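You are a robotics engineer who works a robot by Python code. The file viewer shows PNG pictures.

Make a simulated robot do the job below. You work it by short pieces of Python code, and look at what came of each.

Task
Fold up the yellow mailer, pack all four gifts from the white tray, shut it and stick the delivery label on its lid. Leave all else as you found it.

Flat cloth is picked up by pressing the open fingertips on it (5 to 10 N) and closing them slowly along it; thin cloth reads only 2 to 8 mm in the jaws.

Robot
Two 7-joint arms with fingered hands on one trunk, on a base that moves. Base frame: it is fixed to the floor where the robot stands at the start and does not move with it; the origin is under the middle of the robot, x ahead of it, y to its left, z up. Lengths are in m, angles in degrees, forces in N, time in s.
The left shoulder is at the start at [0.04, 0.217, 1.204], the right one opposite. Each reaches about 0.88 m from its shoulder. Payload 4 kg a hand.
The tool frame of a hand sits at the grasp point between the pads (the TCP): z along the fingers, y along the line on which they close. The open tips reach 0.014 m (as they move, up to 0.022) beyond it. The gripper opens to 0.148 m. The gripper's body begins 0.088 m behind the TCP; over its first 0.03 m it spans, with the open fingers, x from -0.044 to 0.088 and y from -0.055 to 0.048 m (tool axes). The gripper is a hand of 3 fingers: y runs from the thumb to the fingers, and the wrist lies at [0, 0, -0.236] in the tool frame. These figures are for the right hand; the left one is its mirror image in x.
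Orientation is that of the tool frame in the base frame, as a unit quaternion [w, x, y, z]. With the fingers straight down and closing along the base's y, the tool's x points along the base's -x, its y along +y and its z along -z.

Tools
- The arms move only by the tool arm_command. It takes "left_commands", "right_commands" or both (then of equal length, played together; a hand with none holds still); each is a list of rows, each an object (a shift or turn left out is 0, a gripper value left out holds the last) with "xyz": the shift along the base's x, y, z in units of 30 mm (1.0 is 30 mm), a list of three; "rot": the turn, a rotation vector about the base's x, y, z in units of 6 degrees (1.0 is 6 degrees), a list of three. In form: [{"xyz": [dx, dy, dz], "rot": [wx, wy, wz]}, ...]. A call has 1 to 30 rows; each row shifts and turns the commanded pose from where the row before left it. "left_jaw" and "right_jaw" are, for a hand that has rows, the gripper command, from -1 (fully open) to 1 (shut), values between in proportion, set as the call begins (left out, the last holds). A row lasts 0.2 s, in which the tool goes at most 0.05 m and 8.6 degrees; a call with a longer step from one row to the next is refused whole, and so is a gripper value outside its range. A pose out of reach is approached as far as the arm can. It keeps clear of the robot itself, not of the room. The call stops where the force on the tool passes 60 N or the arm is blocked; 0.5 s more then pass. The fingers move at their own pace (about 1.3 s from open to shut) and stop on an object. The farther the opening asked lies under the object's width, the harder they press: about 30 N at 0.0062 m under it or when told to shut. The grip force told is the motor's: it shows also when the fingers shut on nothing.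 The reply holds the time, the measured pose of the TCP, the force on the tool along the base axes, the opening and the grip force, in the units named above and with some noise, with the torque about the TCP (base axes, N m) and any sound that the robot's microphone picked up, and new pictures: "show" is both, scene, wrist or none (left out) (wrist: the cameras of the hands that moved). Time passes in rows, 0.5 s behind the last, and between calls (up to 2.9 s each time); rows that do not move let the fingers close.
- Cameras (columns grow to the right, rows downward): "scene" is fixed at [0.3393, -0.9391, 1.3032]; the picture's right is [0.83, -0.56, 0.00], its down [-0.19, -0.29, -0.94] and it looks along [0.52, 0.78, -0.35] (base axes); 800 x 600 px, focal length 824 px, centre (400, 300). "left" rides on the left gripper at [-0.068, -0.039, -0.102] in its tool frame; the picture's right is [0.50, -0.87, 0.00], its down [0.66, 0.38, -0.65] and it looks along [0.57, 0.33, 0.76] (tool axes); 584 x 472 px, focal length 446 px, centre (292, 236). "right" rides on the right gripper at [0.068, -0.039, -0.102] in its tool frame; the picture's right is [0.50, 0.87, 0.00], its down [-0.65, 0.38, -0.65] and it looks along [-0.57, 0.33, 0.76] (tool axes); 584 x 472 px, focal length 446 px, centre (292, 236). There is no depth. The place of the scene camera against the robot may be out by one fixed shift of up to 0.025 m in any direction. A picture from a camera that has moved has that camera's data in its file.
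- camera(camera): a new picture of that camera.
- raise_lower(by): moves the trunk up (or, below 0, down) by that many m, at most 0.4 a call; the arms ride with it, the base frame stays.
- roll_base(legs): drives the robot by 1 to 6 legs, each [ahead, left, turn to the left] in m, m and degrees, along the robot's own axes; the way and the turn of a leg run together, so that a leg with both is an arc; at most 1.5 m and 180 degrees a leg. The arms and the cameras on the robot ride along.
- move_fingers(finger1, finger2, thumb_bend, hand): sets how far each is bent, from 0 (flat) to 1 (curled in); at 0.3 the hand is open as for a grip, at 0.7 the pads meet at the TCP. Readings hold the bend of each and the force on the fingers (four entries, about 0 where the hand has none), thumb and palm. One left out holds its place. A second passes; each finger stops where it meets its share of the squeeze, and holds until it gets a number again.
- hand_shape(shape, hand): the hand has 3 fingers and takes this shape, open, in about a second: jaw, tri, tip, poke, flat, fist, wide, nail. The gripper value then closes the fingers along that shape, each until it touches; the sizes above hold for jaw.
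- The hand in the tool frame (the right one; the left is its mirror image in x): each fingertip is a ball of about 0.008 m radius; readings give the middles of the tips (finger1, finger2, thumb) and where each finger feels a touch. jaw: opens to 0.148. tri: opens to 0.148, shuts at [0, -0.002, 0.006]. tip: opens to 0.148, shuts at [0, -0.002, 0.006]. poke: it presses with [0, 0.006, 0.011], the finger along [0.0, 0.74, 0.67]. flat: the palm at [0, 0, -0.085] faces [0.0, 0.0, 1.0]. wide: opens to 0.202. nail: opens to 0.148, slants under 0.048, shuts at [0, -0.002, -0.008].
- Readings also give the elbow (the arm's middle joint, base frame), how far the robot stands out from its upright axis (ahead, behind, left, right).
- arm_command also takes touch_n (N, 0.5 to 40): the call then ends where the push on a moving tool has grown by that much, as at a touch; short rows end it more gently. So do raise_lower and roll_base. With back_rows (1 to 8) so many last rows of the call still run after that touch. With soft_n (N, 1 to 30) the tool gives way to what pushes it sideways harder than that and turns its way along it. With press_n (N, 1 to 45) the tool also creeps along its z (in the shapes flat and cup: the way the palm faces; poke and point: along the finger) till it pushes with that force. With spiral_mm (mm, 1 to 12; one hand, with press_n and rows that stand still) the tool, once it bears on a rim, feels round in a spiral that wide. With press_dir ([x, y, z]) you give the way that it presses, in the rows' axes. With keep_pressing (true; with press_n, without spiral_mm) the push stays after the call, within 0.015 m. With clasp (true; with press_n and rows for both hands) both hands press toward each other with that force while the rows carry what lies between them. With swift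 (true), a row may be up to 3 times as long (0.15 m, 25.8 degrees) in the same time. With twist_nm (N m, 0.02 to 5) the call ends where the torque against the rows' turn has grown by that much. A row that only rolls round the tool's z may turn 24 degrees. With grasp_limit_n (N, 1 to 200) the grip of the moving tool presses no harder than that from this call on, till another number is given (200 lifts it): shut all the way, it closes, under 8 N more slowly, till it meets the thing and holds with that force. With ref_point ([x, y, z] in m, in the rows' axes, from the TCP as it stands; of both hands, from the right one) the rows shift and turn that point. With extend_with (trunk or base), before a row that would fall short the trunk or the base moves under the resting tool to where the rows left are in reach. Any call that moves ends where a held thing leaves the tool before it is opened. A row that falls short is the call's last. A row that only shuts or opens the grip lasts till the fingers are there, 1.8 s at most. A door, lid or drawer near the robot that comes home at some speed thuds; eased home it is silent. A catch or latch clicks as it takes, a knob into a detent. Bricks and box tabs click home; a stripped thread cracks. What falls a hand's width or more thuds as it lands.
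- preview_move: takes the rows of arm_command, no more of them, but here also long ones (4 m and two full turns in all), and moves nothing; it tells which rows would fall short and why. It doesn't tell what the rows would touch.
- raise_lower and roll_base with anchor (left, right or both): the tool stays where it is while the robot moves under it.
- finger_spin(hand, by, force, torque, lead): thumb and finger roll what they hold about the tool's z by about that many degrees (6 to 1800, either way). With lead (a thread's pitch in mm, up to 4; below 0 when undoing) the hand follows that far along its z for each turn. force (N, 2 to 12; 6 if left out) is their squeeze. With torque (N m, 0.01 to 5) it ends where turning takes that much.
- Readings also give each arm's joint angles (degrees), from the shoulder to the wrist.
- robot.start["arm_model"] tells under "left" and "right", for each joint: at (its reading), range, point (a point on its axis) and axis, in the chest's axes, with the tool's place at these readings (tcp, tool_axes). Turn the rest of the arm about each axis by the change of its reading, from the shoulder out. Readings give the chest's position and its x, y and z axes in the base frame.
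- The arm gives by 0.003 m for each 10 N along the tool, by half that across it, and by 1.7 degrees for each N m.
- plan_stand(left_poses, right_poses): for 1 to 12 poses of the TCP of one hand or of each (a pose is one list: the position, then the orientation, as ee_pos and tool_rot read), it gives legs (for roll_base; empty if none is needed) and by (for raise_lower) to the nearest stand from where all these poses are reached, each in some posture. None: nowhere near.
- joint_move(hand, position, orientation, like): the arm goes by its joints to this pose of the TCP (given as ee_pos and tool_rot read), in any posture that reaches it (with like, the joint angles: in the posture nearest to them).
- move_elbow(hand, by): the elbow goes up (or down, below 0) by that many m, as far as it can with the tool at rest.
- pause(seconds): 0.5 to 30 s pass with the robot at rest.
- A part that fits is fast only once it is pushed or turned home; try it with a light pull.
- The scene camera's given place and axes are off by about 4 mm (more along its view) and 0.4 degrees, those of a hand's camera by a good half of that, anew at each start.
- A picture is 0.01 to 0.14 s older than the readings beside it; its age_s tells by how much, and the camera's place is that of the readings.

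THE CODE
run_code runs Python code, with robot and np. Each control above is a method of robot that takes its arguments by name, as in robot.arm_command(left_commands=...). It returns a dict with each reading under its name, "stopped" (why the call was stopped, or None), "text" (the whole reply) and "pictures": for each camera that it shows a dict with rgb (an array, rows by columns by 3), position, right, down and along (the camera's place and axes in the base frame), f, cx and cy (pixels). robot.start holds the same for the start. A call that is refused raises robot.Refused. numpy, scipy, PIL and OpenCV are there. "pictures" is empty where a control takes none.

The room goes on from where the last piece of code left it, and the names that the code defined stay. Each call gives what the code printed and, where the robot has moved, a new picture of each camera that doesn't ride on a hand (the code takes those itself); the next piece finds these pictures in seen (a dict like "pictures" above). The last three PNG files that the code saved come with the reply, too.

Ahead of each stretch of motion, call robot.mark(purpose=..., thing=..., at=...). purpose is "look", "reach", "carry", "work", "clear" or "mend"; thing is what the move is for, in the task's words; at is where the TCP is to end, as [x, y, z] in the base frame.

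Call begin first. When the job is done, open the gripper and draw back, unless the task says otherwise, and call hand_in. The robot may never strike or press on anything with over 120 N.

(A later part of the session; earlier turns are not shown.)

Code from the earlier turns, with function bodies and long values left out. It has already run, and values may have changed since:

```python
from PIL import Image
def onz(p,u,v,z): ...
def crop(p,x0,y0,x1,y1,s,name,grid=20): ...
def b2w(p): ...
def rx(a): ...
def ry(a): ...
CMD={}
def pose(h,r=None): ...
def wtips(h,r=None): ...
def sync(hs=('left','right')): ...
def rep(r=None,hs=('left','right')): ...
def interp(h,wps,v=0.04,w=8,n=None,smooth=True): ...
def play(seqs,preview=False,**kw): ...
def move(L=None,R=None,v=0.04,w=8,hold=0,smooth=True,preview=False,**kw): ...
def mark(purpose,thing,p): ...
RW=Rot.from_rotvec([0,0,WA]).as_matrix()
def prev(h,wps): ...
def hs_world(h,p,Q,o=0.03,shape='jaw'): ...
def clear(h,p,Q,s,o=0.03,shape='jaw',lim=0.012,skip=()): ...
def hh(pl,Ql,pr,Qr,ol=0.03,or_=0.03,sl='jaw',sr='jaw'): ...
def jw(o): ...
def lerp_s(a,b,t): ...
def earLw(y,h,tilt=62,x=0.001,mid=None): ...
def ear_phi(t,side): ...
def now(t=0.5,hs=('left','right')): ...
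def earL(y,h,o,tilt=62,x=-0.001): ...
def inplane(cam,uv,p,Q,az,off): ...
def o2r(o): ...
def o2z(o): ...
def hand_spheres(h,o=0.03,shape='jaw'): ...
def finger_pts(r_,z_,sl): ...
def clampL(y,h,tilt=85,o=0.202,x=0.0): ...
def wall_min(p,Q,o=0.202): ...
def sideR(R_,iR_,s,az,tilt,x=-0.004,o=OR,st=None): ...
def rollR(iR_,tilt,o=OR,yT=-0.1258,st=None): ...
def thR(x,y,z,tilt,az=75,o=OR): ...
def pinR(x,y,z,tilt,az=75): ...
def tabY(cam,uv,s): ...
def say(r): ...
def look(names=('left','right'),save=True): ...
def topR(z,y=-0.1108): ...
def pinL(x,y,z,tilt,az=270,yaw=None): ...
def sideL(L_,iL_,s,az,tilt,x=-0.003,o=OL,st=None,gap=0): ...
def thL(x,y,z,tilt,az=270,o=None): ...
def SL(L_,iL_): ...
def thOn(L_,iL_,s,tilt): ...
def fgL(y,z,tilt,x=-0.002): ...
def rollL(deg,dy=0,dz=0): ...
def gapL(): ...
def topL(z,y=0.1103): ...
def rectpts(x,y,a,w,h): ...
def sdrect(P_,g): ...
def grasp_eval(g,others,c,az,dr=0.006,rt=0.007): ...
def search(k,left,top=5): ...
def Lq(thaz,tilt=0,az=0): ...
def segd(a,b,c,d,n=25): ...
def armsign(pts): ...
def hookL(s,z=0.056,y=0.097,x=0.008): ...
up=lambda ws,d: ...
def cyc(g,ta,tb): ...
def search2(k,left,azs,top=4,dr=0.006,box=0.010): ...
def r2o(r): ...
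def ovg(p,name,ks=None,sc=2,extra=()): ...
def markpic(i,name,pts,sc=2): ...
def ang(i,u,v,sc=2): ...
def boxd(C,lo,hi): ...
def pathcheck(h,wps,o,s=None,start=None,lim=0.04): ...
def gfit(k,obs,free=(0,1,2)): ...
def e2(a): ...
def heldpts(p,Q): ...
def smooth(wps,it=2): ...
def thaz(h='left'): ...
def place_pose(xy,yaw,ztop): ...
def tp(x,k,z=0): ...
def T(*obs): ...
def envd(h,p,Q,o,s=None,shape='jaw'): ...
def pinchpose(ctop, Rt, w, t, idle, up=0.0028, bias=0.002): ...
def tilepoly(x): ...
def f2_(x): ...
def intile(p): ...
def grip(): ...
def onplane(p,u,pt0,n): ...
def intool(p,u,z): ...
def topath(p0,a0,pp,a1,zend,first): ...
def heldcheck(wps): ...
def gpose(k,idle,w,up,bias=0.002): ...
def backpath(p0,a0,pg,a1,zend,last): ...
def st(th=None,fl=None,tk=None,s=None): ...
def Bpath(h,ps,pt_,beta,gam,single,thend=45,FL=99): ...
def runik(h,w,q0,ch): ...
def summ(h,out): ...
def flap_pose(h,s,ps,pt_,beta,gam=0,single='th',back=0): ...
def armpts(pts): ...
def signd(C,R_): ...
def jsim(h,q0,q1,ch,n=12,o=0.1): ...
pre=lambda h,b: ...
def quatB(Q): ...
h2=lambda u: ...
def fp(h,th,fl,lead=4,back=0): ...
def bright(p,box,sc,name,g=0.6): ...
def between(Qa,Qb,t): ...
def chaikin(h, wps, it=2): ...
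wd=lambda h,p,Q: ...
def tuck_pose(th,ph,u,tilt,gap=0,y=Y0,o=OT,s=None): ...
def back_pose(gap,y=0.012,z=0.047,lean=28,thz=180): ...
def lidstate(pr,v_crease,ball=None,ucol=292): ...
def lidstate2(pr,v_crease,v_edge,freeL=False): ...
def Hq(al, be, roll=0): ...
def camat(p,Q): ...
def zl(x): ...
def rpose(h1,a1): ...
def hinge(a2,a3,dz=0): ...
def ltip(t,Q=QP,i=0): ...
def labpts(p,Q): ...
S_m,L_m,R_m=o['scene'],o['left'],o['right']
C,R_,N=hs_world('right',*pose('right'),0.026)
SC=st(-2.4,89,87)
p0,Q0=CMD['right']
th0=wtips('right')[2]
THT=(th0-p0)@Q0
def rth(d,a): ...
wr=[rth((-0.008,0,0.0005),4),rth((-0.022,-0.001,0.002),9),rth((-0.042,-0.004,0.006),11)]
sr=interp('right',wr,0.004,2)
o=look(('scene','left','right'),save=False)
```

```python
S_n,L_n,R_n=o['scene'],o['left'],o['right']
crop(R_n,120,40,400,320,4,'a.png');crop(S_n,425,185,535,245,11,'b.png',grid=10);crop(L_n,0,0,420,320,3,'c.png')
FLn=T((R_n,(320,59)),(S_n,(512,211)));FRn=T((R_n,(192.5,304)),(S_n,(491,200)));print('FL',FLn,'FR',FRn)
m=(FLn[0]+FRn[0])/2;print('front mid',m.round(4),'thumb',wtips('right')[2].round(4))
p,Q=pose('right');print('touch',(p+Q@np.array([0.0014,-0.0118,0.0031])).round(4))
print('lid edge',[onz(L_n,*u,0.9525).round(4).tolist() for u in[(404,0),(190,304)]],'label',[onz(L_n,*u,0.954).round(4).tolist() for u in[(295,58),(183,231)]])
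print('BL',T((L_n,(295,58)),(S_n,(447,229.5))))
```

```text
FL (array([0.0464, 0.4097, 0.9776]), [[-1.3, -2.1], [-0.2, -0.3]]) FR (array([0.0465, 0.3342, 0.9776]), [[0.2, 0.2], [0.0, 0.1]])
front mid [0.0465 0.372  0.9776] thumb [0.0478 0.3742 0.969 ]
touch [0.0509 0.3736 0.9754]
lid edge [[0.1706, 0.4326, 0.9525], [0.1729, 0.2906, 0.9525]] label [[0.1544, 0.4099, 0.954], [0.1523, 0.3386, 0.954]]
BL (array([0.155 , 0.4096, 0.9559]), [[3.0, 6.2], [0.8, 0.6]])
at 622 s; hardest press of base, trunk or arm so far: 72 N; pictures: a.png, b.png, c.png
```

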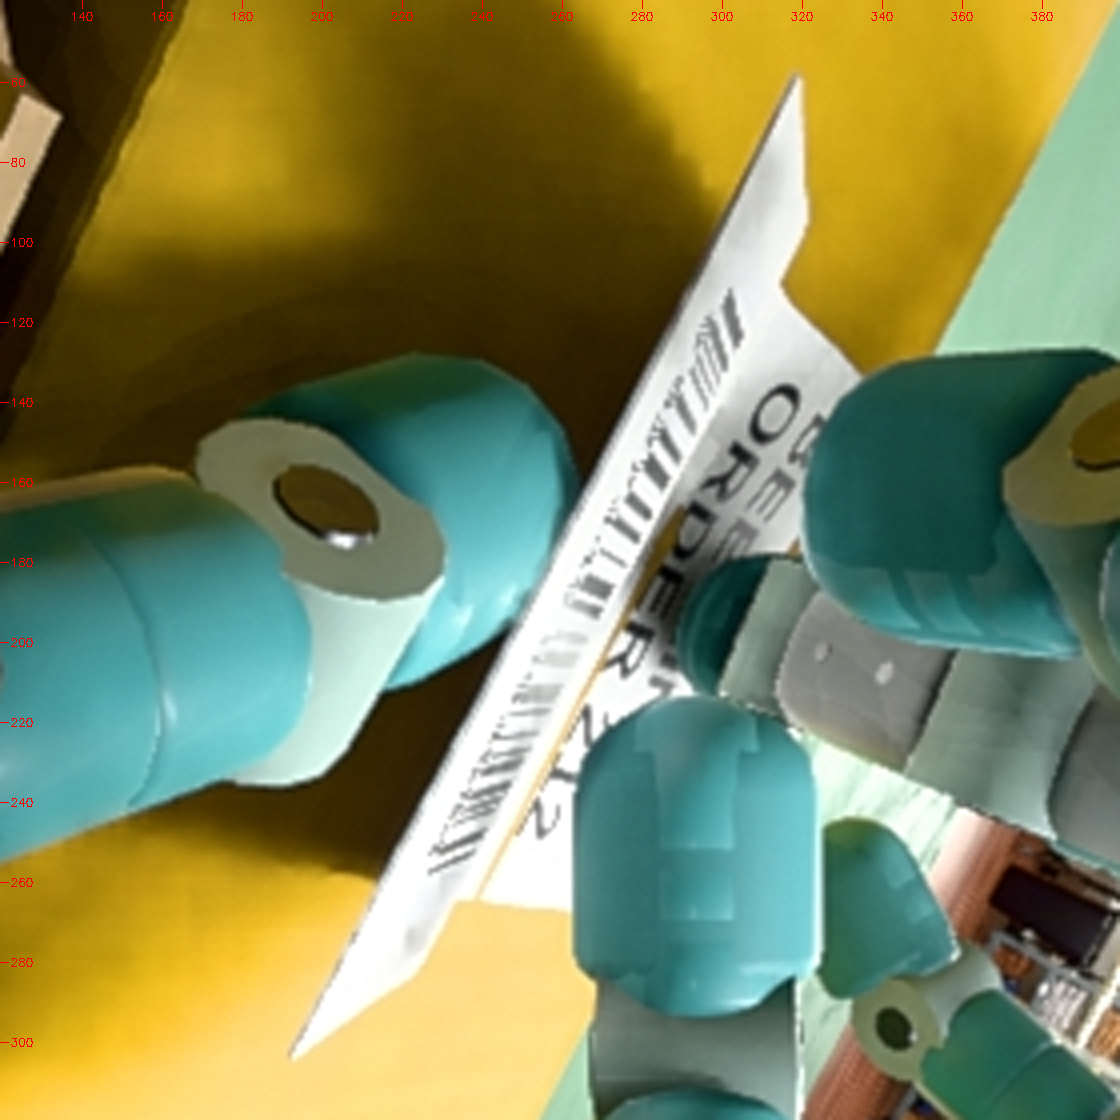

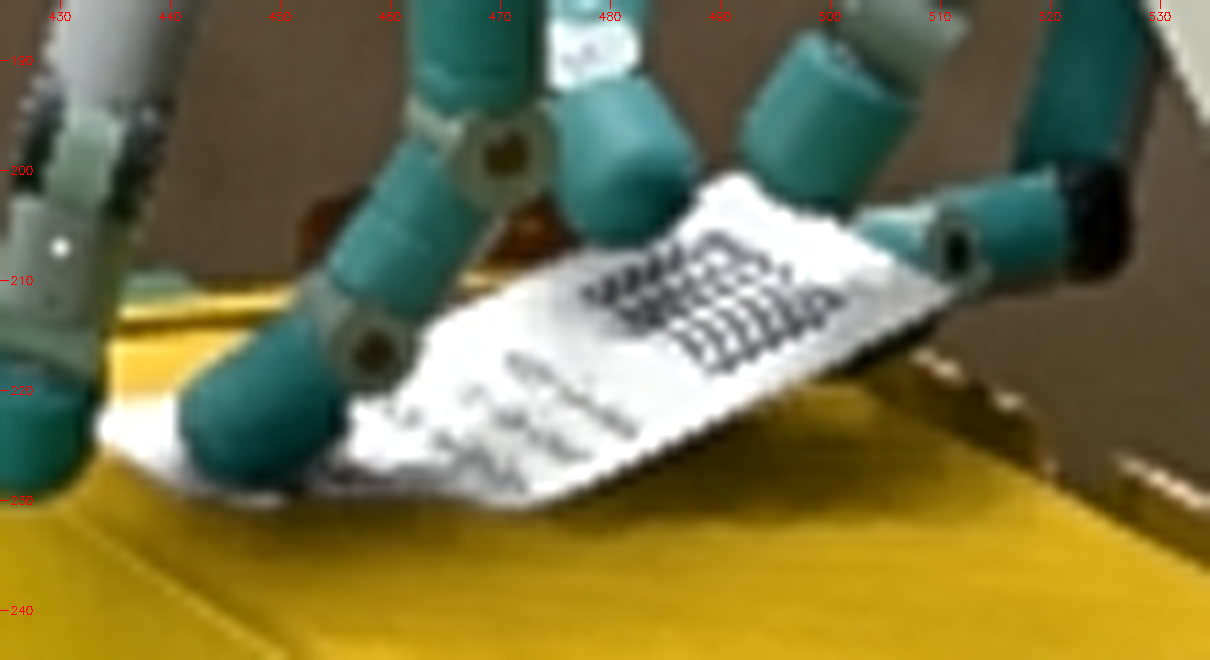

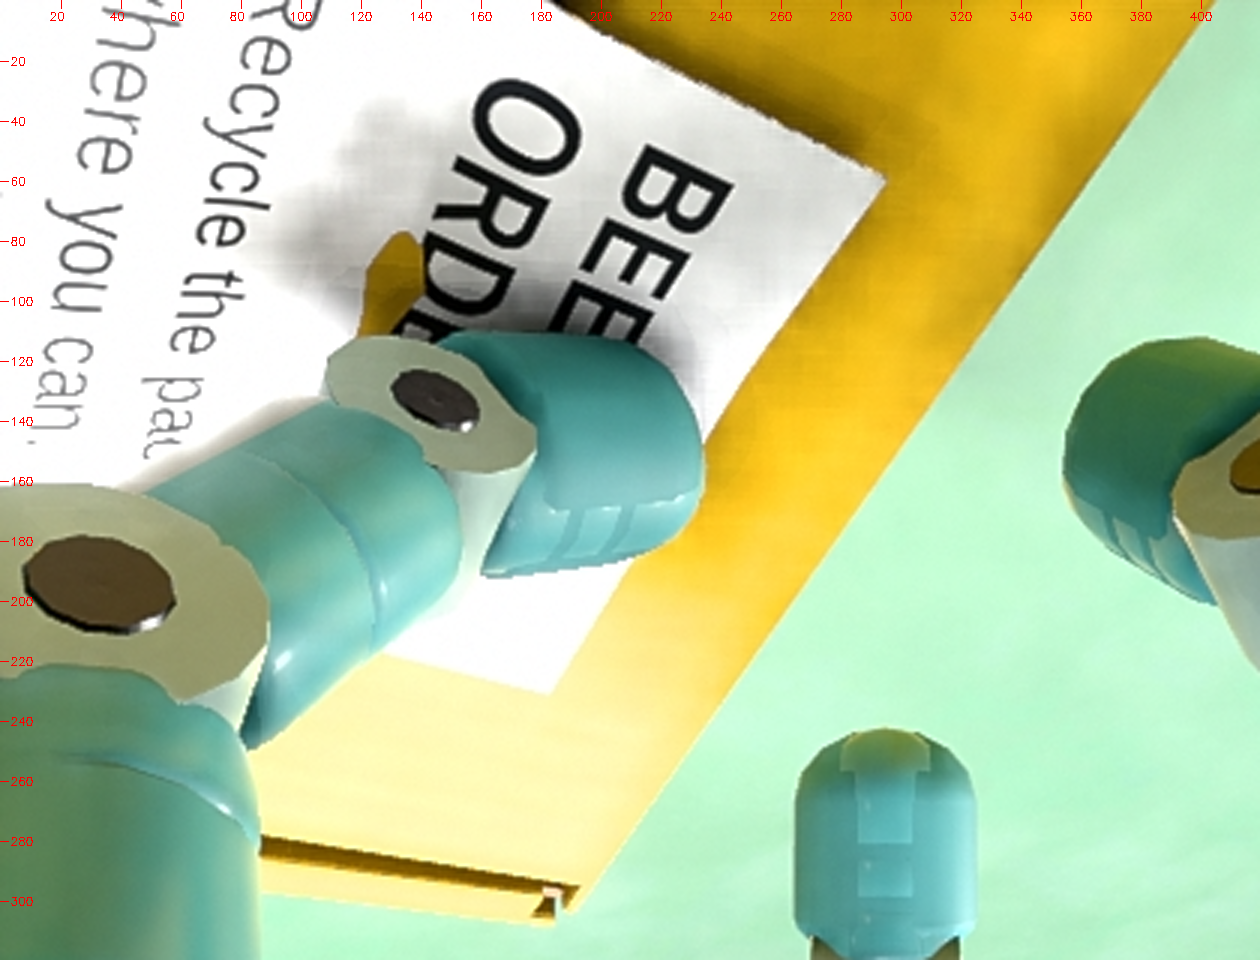

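```python
sync(('right',));p0,Q0=CMD['right'];th0=wtips('right')[2];THT=(th0-p0)@Q0+np.array([0,-0.003,0])
sr=[rth((0,0,0),a) for a in (1.5,4,6.5,9,11.5,14,16,17,17,17,17,17)]
d=np.array([-0.985,0,0.17])
for k,w_ in enumerate(sr[:8]): print(w_[0].round(4),clear('right',w_[0]+d*0.001*k,w_[1],SC,0.03,lim=0.008),hh(*pose('left'),w_[0]+d*0.001*k,w_[1],0.041,0.028))
play({'right':sr+[(sr[-1][0]+d*0.045,sr[-1][1])]},preview=True)
mark('mend','delivery label',sr[-1][0]+d*0.03)
r=play({'right':sr},press_n=6,press_dir=[float(a) for a in RW@d],right_jaw=jw(0.027));rep()
o=look(('scene','left','right'),save=False)
Image.fromarray(o['left']['rgb']).save('left.png');Image.fromarray(o['right']['rgb']).save('right.png');crop(o['scene'],395,130,585,310,6,'b.png')
```

```text
[0.0592 0.3713 0.9879] F-th1:6 lid-th1:6 lid-th0:8 f12-f2tip:21
[0.06   0.3713 0.9874] F-th1:7 lid-th1:8 f12-f2tip:22
[0.0608 0.3713 0.9869] F-th1:8 f12-f2tip:23
[0.0616 0.3713 0.9863]  f12-f2tip:23
[0.0623 0.3713 0.9857]  f12-f2tip:24
[0.063  0.3713 0.985 ]  f12-f2tip:25
[0.0636 0.3713 0.9845]  f12-f2tip:26
[0.0639 0.3713 0.9842]  f12-f2tip:27
every row is in reach
right fingertips at the last pose, as now bent (base frame): [[1.204, 0.036, 0.998], [1.202, 0.063, 0.986], [1.226, 0.045, 0.977]]
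L p [0.1719 0.3754 0.9721] z [ 0.24 -0.09 -0.97] y [-0.5  -0.87 -0.04] F [-1.6 -0.8  9.5] M [0.04 0.25 0.02] open 0.0411 grip 0.1 wide [0.59, 0.59, 0.59] ff [10.5, 0.0, 0.1, 0.0, 0.1, 0.1]
   tips [[0.1466, 0.3743, 0.9594], [0.1874, 0.3507, 0.9723], [0.1873, 0.3993, 0.9677]] elbow [-0.044  0.614  1.285] q [85.6, 1.0, -106.9, 70.1, 100.8, -72.4, -34.5]
R p [0.0411 0.3712 0.9892] z [ 0.47  0.5  -0.73] y [0.83 0.03 0.56] F [-0.1 -0.  -0.3] M [-0.02 -0.01  0.02] open 0.0267 grip 0.2 wide [0.63, 0.63, 0.63] ff [0.0, 0.1, 0.1, 0.1, 0.1, 0.0]
   tips [[0.0477, 0.3906, 0.998], [0.0579, 0.3582, 0.9836], [0.0263, 0.3736, 0.9735]] elbow [-0.065 -0.026  1.171] q [58.9, 41.7, -87.7, 131.5, 46.3, -77.0, 115.4]
t | 624.9 | chest | [-0.411  0.365  1.319] | left_mean force: [1.97, -0.59, 10.24] | left_still pressing with: 10 | left_touch: [[-0.0249, 0.0096, 0.0145], -, -] | right_mean force: [0.08, -0.28, -0.19] | right joints allow a turn about the tool's z of: [110.0, -340.0] | hardest press of base, trunk or arm so far: 72 N
at 625 s; hardest press of base, trunk or arm so far: 72 N; pictures: scene, left.png, right.png, b.png
```

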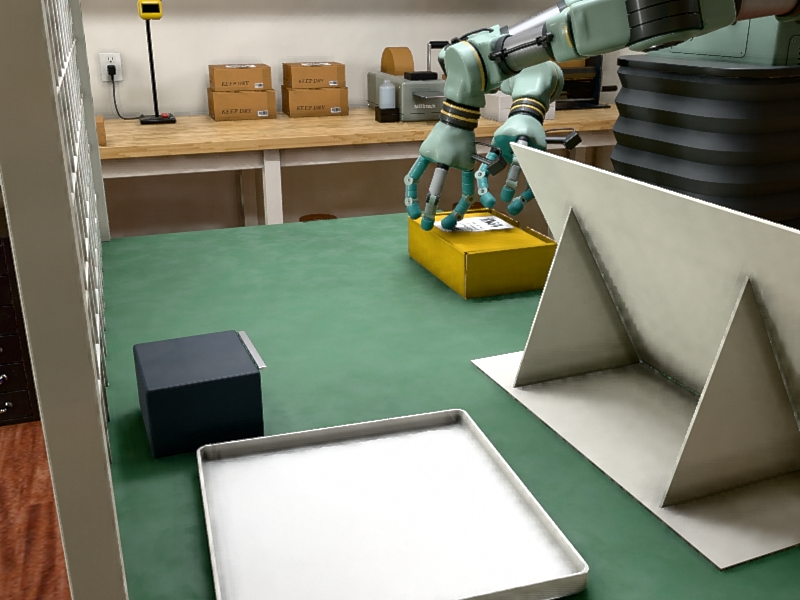

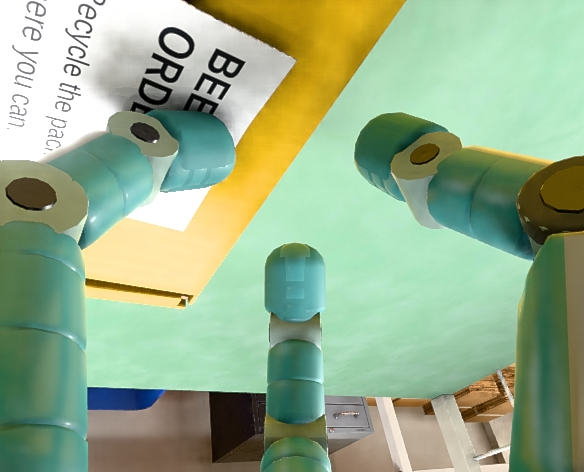

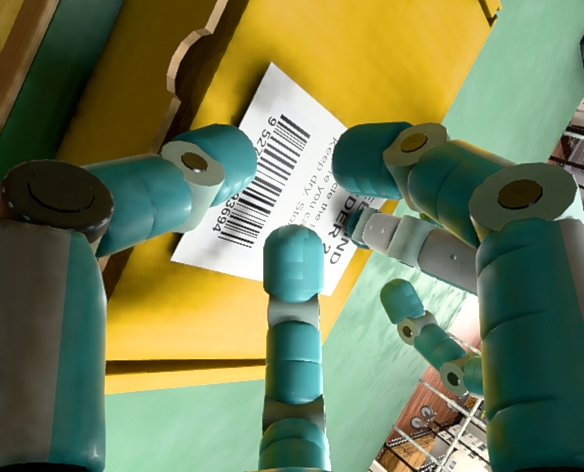

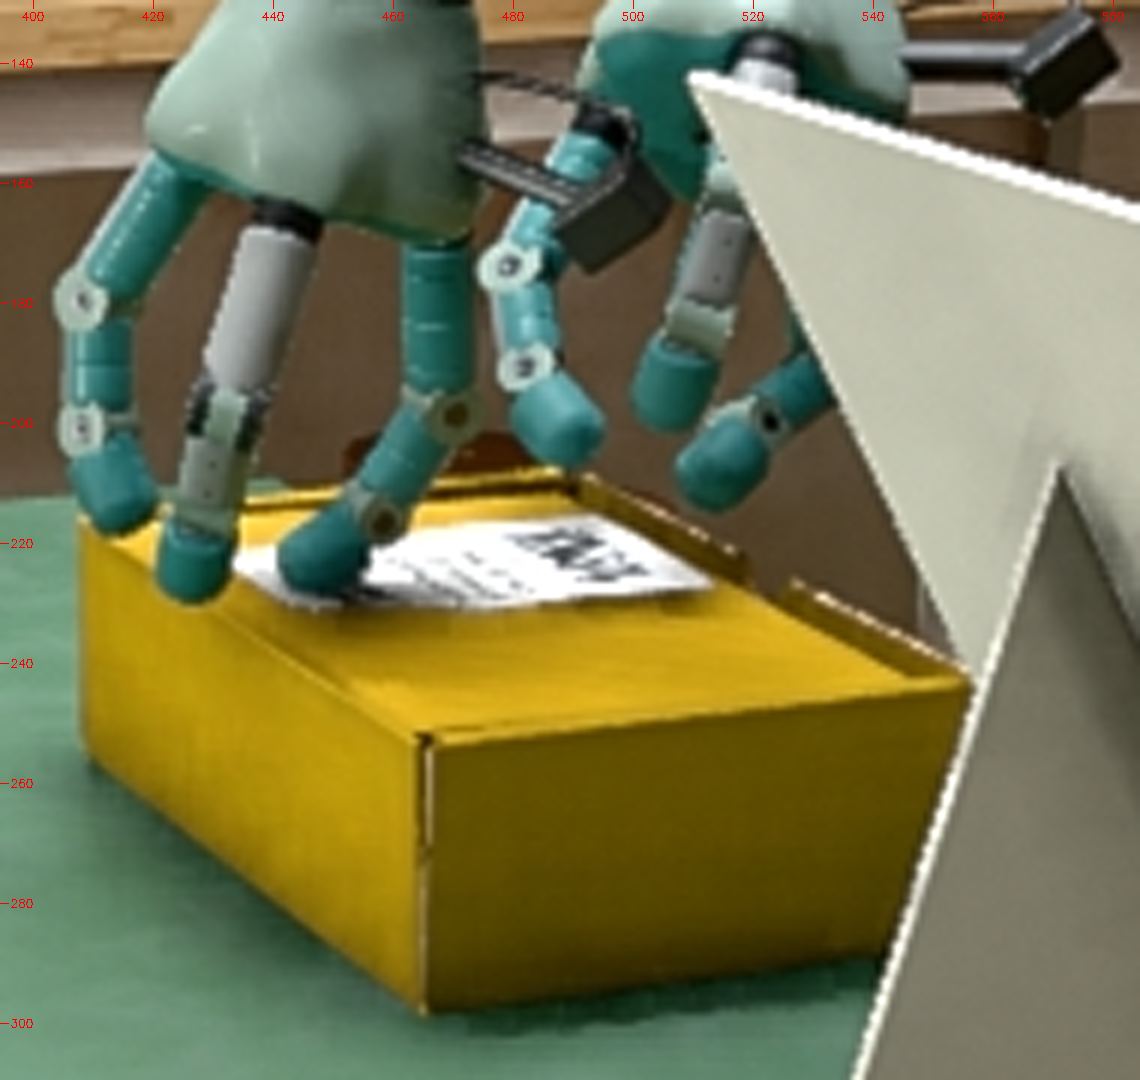

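```python
S_o,L_o,R_o=o['scene'],o['left'],o['right']
crop(R_o,120,30,420,330,4,'a.png');crop(S_o,425,195,535,245,11,'b.png',grid=10)
print('FL',T((R_o,(273,62.5)),(S_o,(514,227.3))),'FR',T((R_o,(171,260.5)),(S_o,(493.5,215))))
print('front',[onz(R_o,*u,0.9485).round(4).tolist() for u in[(273,62.5),(171,260.5)]])
print('lid front',[onz(R_o,*u,0.9465).round(4).tolist() for u in[(249,0),(213,75),(130,250),(110,300)]])
print('lid back',[onz(L_o,*u,0.9525).round(4).tolist() for u in[(407,0),(190,304)]],'label',[onz(L_o,*u,0.954).round(4).tolist() for u in[(297,60),(183,231.5)]])
```

```text
FL (array([0.0415, 0.4108, 0.9504]), [[-0.1, -0.2], [-0.0, 0.0]]) FR (array([0.0406, 0.3349, 0.9512]), [[1.3, 1.8], [0.3, 0.4]])
front [[0.0433, 0.4113, 0.9485], [0.042, 0.3345, 0.9485]]
lid front [[0.0253, 0.4217, 0.9465], [0.0255, 0.3966, 0.9465], [0.0262, 0.3344, 0.9465], [0.0277, 0.3157, 0.9465]]
lid back [[0.171, 0.4325, 0.9525], [0.1726, 0.2908, 0.9525]] label [[0.1549, 0.4094, 0.954], [0.1522, 0.3383, 0.954]]
at 625 s; hardest press of base, trunk or arm so far: 72 N; pictures: a.png, b.png
```

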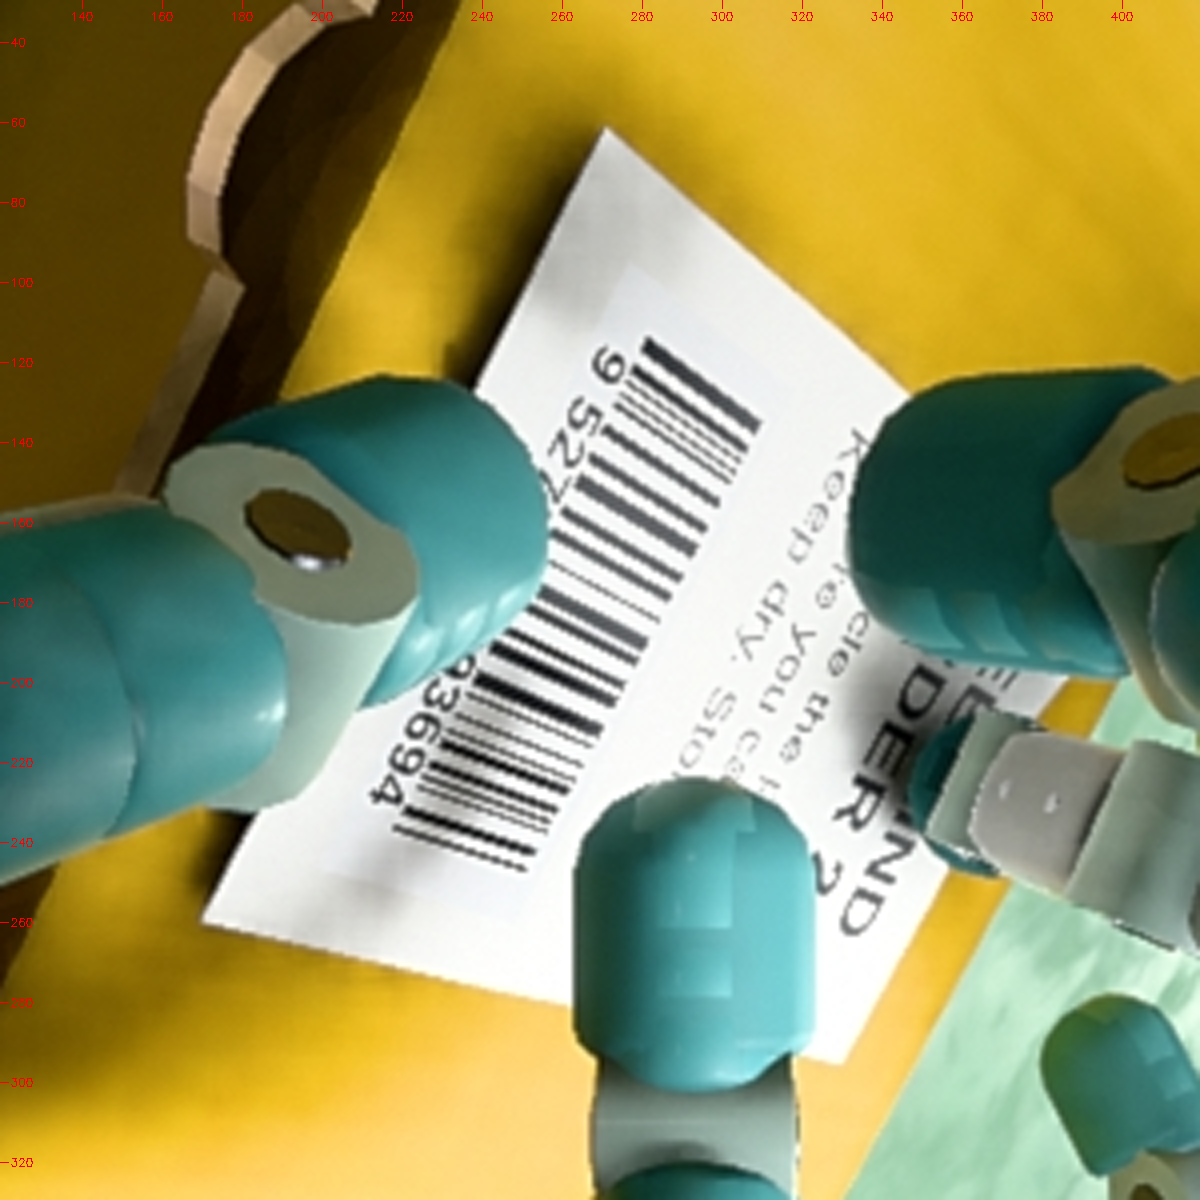

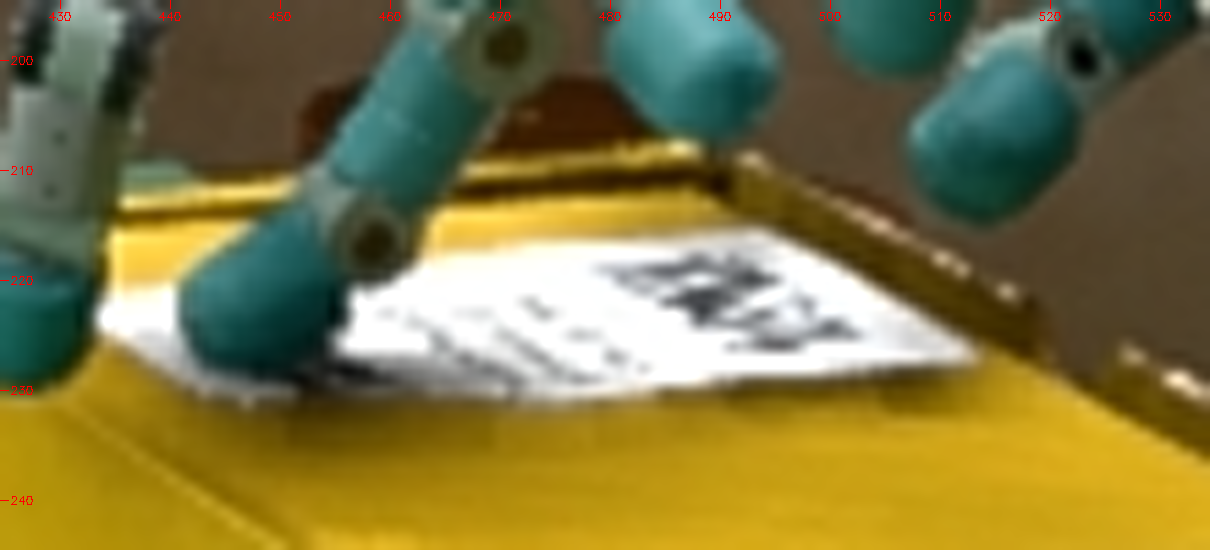

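```python
sync()
def zl(x): return 0.9523-(0.172-x)*0.041
OP=r2o(0.032);print(OP)
QA=Lq(60,2.4,0);QB=Lq(120,2.4,0);YC=0.373
def hov(x,Q,h): return (np.array([x,YC,zl(x)+0.001+0.008+0.006+h]),Q)
pl,Ql=CMD['left'];pr,Qr=CMD['right']
wl=chaikin('left',[(pl+[-0.004,0,0.018],between(Ql,QA,0.2)),hov(0.132,QA,0.018),hov(0.127,QA,0.009)])
wr=chaikin('right',[(pr+[-0.008,-0.04,0.025],Qr),((0.04,0.20,1.04),Qr)])
sl=interp('left',wl,0.01,3);sr=interp('right',wr,0.025,6);N=max(len(sl),len(sr));print(len(sl),len(sr))
sl=[CMD['left']]*2+sl
N=max(len(sl),len(sr));seqs={'left':sl+[sl[-1]]*(N-len(sl)),'right':sr+[sr[-1]]*(N-len(sr))}
print([hh(*a,*b,0.047,0.05) for a,b in zip(seqs['left'],seqs['right'])])
print([clear('right',*b,SC,0.05,lim=0.012) for b in seqs['right']]);print([clear('left',*b,SC,0.047,lim=0.006) for b in seqs['left']])
play(seqs,preview=True)
```

```text
0.047951515151515155
8 9
['f12-f2tip:41', 'f12-f1tip:50', 'palm-f11:56', 'f12-f1tip:65', 'palm-f11:74', 'palm-f11:85', 'palm-f11:98', 'palm-f11:113', 'palm-f11:118', 'palm-f11:117']
['', '', '', '', '', '', '', '', '', '']
['lid-f1tip:-1 lid-f10:1', 'lid-f1tip:-1 lid-f10:1', 'lid-f1tip:3 lid-f10:5', '', '', '', '', '', '', '']
every row is in reach
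left fingertips at the last pose, as now bent (base frame): [[1.138, 0.067, 0.962], [1.103, 0.101, 0.964], [1.091, 0.054, 0.963]]
right fingertips at the last pose, as now bent (base frame): [[1.226, 0.204, 1.048], [1.223, 0.238, 1.033], [1.251, 0.215, 1.023]]
at 625 s; hardest press of base, trunk or arm so far: 72 N; pictures: scene
```

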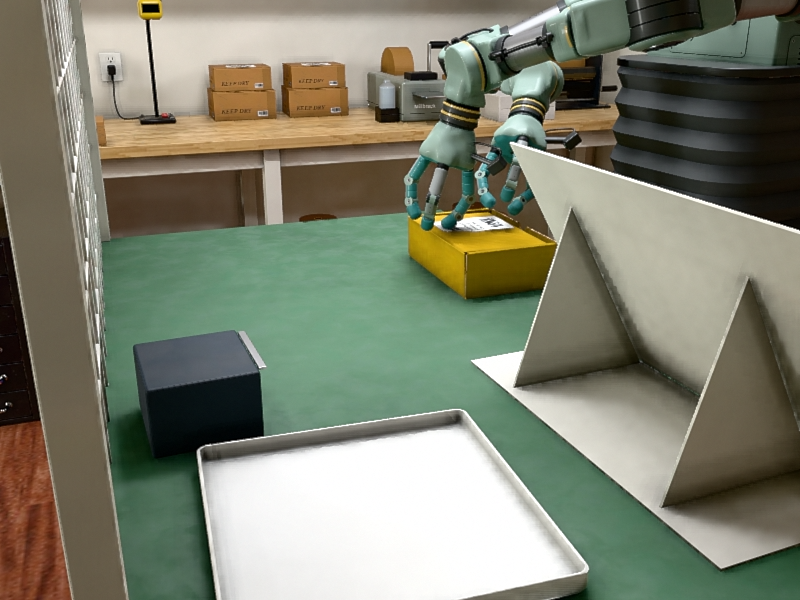

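```python
CMD['left']=(pl-[0,0,0.0055],Ql)
wl=chaikin('left',[(pl+[-0.002,0,0.016],between(Ql,QA,0.15)),hov(0.134,QA,0.018),hov(0.127,QA,0.009)])
sl=interp('left',wl,0.011,3);N=max(len(sl),len(sr));seqs={'left':sl+[sl[-1]]*(N-len(sl)),'right':sr+[sr[-1]]*(N-len(sr))}
print([hh(*a,*b,0.041,0.08) for a,b in zip(seqs['left'],seqs['right'])]);print([clear('right',*b,SC,0.08,lim=0.012) for b in seqs['right']])
mark('reach','delivery label',wl[-1][0])
r=play(seqs,right_jaw=jw(0.04));rep()
o=look(('scene','left'),save=False)
Image.fromarray(o['left']['rgb']).save('left.png');crop(o['scene'],395,160,585,310,6,'b.png')
```

```text
['f12-f2tip:43', 'f12-f1tip:46', 'f12-f1tip:42', 'f12-f1tip:45', 'f12-f1tip:55', 'palm-f11:64', 'palm-f11:81', 'palm-f11:100', 'palm-f11:109']
['F-thtip:11', '', '', '', '', '', '', '', '']
L p [0.1262 0.3731 0.9755] z [ 0.05  0.   -1.  ] y [-0.5  -0.87 -0.02] F [ 0.2  0.4 -0.5] M [-0.    0.04  0.  ] open 0.0415 grip 0.0 wide [0.59, 0.59, 0.59] ff [0.1, 0.0, 0.0, 0.0, 0.1, 0.0]
   tips [[0.0989, 0.3729, 0.9678], [0.1413, 0.3487, 0.9704], [0.1406, 0.3975, 0.9705]] elbow [-0.041  0.597  1.294] q [87.3, -2.1, -107.7, 68.4, 115.8, -84.6, -32.7]
R p [0.0391 0.2012 1.0366] z [ 0.47  0.5  -0.73] y [0.83 0.03 0.56] F [-0.3  0.8 -0.9] M [ 0.02  0.   -0.01] open 0.04 grip 0.0 wide [0.59, 0.59, 0.59] ff [0.1, 0.0, 0.0, 0.0, 0.0, 0.0]
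   tips [[0.0464, 0.2257, 1.05], [0.0612, 0.1834, 1.0299], [0.0185, 0.2036, 1.0162]] elbow [-0.183 -0.169  1.262] q [62.6, 74.6, -84.9, 138.0, 56.6, -51.3, 87.9]
t | 628.0 | chest | [-0.41   0.363  1.32 ] | left joints allow a turn about the tool's z of: [140.0, -230.0] | right joints allow a turn about the tool's z of: [90.0, -280.0] | hardest press of base, trunk or arm so far: 72 N
at 628 s; hardest press of base, trunk or arm so far: 72 N; pictures: scene, left.png, b.png
```

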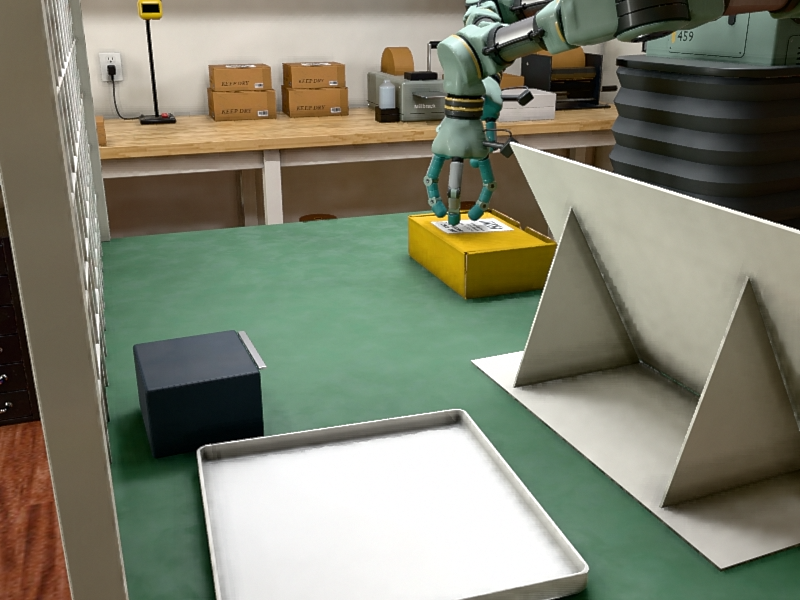

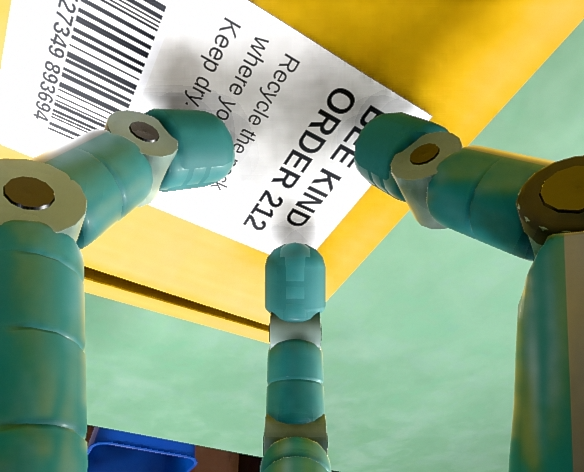

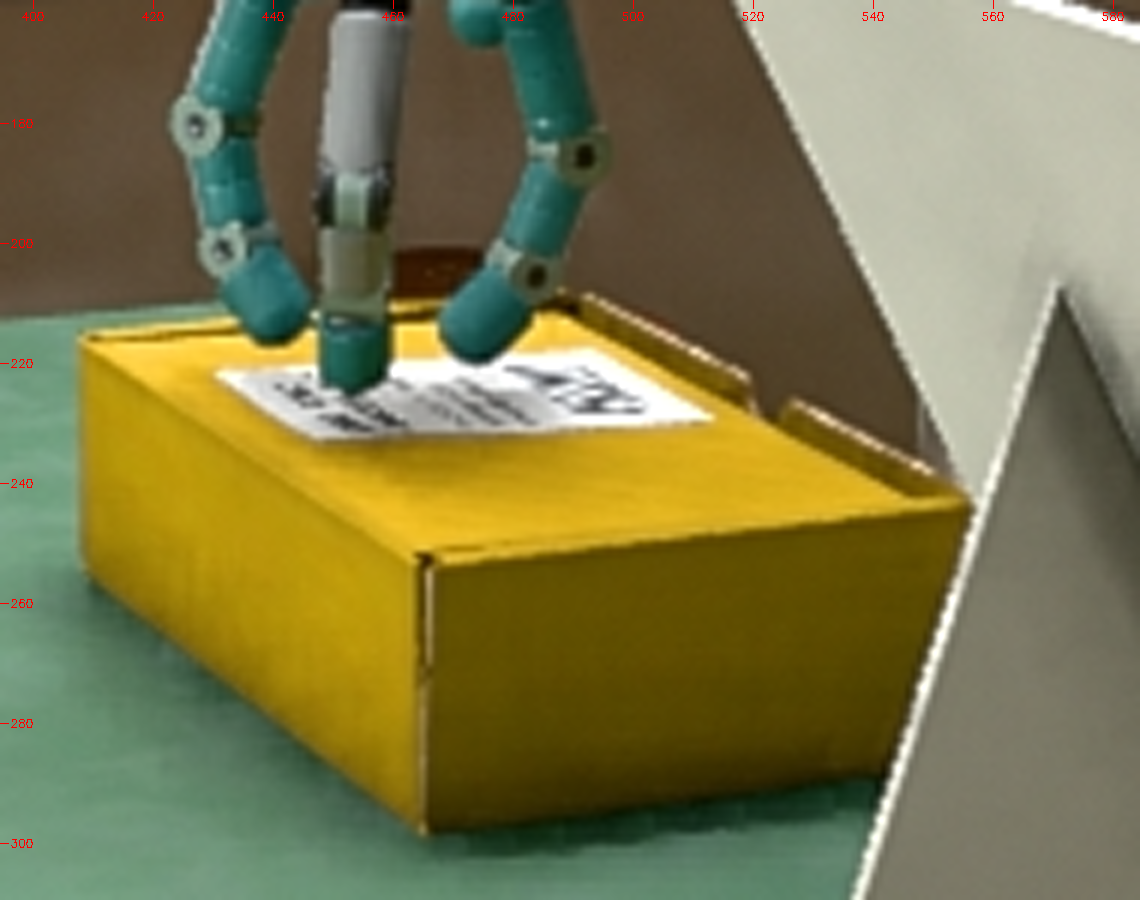

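```python
p,Q=CMD['left'];QA=Lq(60,1.6,0);QB=Lq(120,1.6,0)
mark('work','delivery label',p-[0,0,0.011])
seq=[(p-[0,0,0.003],between(Q,QA,0.5)),(p-[0,0,0.005],QA)];seq+=[seq[-1]]*8
r=play({'left':seq},press_n=18,press_dir=[0,0,-1]);rep(hs=('left',))
o=look(('scene','left'),save=False)
Image.fromarray(o['left']['rgb']).save('left.png');crop(o['scene'],395,160,585,310,6,'b.png')
prev('left',[CMD['left']])
```

```text
L p [0.1267 0.3704 0.9646] z [ 0.04 -0.   -1.  ] y [-0.5  -0.87 -0.02] F [-3.1 -2.  24.2] M [ 0.17 -0.08  0.05] open 0.0411 grip 0.1 wide [0.59, 0.59, 0.59] ff [5.4, 5.4, 0.0, 0.0, 13.0, 0.0]
   tips [[0.0994, 0.3702, 0.9572], [0.141, 0.346, 0.9592], [0.1416, 0.3954, 0.959]] elbow [-0.043  0.586  1.28 ] q [85.4, -3.3, -107.2, 64.8, 115.7, -85.0, -34.7]
t | 630.3 | chest | [-0.413  0.362  1.319] | left_mean force: [1.37, 0.0, 17.71] | left_touch: [[-0.0237, 0.0132, 0.0145], [0.0229, 0.0141, 0.0163], [-0.0014, -0.0312, 0.0146]] | right_mean force: [0.1, 0.11, -0.06] | left joints allow a turn about the tool's z of: [140.0, -230.0] | hardest press of base, trunk or arm so far: 72 N
every row is in reach
left fingertips at the last pose, as now bent (base frame): [[1.138, 0.067, 0.947], [1.103, 0.101, 0.948], [1.091, 0.053, 0.948]]
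at 630 s; hardest press of base, trunk or arm so far: 72 N; pictures: scene, left.png, b.png
```

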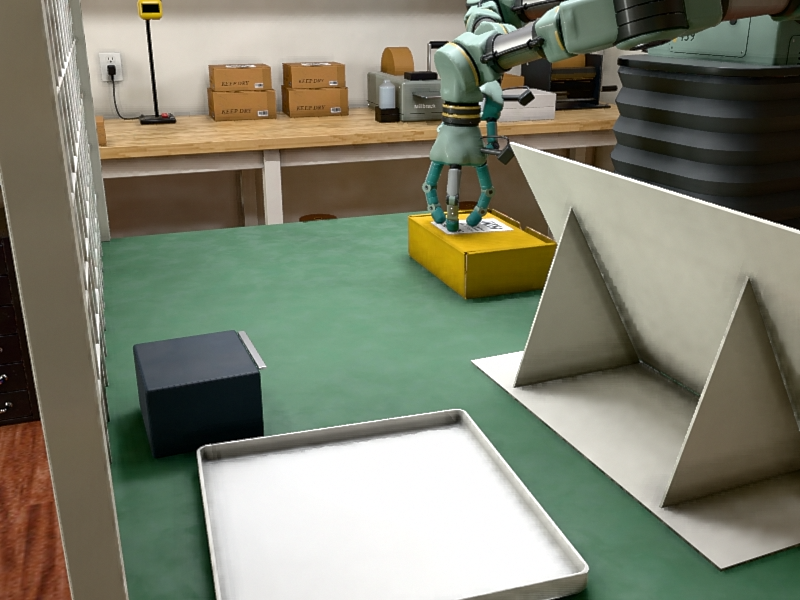

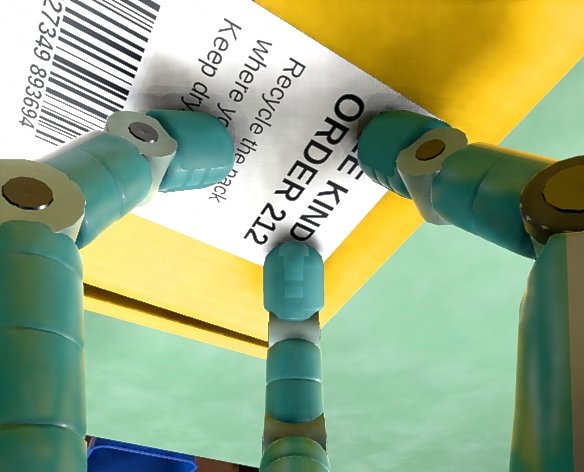

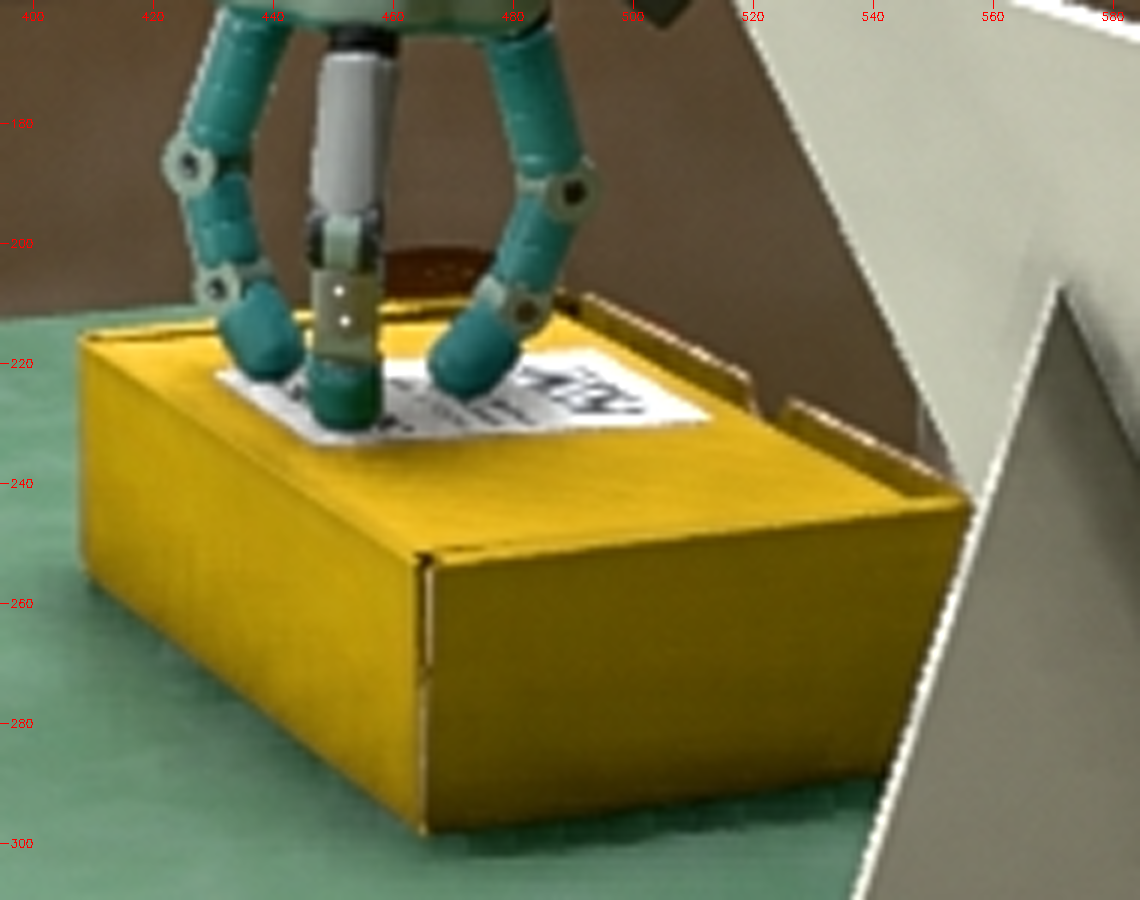

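```python
import re,ast
def csync(h,Qc):
    t=robot.preview_move(**{h+'_commands':[{'xyz':[0,0,0]}]})['text']
    tp=np.array([b2w(a) for a in ast.literal_eval(re.search(r'(\[\[.*\]\])',t).group(1))])
    p,Q=pose(h);loc=(wtips(h)-p)@Q
    CMD[h]=(tp.mean(0)-Qc@loc.mean(0),Qc);print('cmd',CMD[h][0].round(4),'meas',p.round(4))
csync('left',QA)
QA2=rx(0.4)@QA;QB2=rx(0.4)@QB
p=CMD['left'][0]
wl=chaikin('left',[(np.r_[p[:2],0.982],QA),hov(0.084,QA2,0.016),hov(0.082,QA2,0.006)])
mark('reach','delivery label',wl[-1][0])
r=move(L=wl,v=0.014);rep(hs=('left',))
o=look(('scene','left'),save=False);Image.fromarray(o['left']['rgb']).save('a.png')
p,Q=CMD['left'];mark('work','delivery label',p-[0,0,0.007])
seq=[(p-[0,0,0.003],Q)]*9
r=play({'left':seq},press_n=16,press_dir=[0,0,-1]);rep(hs=('left',))
o=look(('scene','left'),save=False)
Image.fromarray(o['left']['rgb']).save('left.png');crop(o['scene'],395,160,585,310,6,'b.png')
```

```text
cmd [0.1257 0.3735 0.9538] meas [0.1267 0.3704 0.9646]
L p [0.082  0.3726 0.9704] z [ 0.03  0.01 -1.  ] y [-0.5  -0.87 -0.02] F [ 0.4  0.2 -0.2] M [-0.02  0.04  0.02] open 0.0398 grip 0.0 wide [0.59, 0.59, 0.59] ff [0.0, 0.1, 0.1, 0.0, 0.0, 0.0]
   tips [[0.0534, 0.3732, 0.9625], [0.0963, 0.3483, 0.9648], [0.0965, 0.3972, 0.9654]] elbow [-0.041  0.61   1.3  ] q [88.1, 0.4, -109.0, 80.0, 113.5, -83.9, -23.6]
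t | 632.5 | chest | [-0.409  0.362  1.321] | left joints allow a turn about the tool's z of: [150.0, -220.0] | hardest press of base, trunk or arm so far: 72 N
L p [0.0821 0.3716 0.9638] z [ 0.03  0.   -1.  ] y [-0.5  -0.87 -0.02] F [-1.7  1.1 16.3] M [-0.18  0.15 -0.03] open 0.0395 grip 0.1 wide [0.59, 0.6, 0.59] ff [8.6, 7.8, 0.0, 0.0, 0.5, 0.0]
   tips [[0.0534, 0.3722, 0.9559], [0.0966, 0.3481, 0.9588], [0.0966, 0.3961, 0.9587]] elbow [-0.041  0.609  1.291] q [86.9, 0.3, -108.8, 78.7, 112.8, -83.5, -24.6]
t | 634.5 | chest | [-0.413  0.363  1.32 ] | left_mean force: [1.09, -1.49, 15.84] | left_touch: [[-0.0228, 0.0153, 0.0149], [0.0231, 0.0134, 0.0148], [0.0023, -0.0291, 0.015]] | right_mean force: [0.07, 0.05, 0.05] | left joints allow a turn about the tool's z of: [150.0, -220.0] | hardest press of base, trunk or arm so far: 72 N
at 635 s; hardest press of base, trunk or arm so far: 72 N; pictures: scene, a.png, left.png, b.png
```

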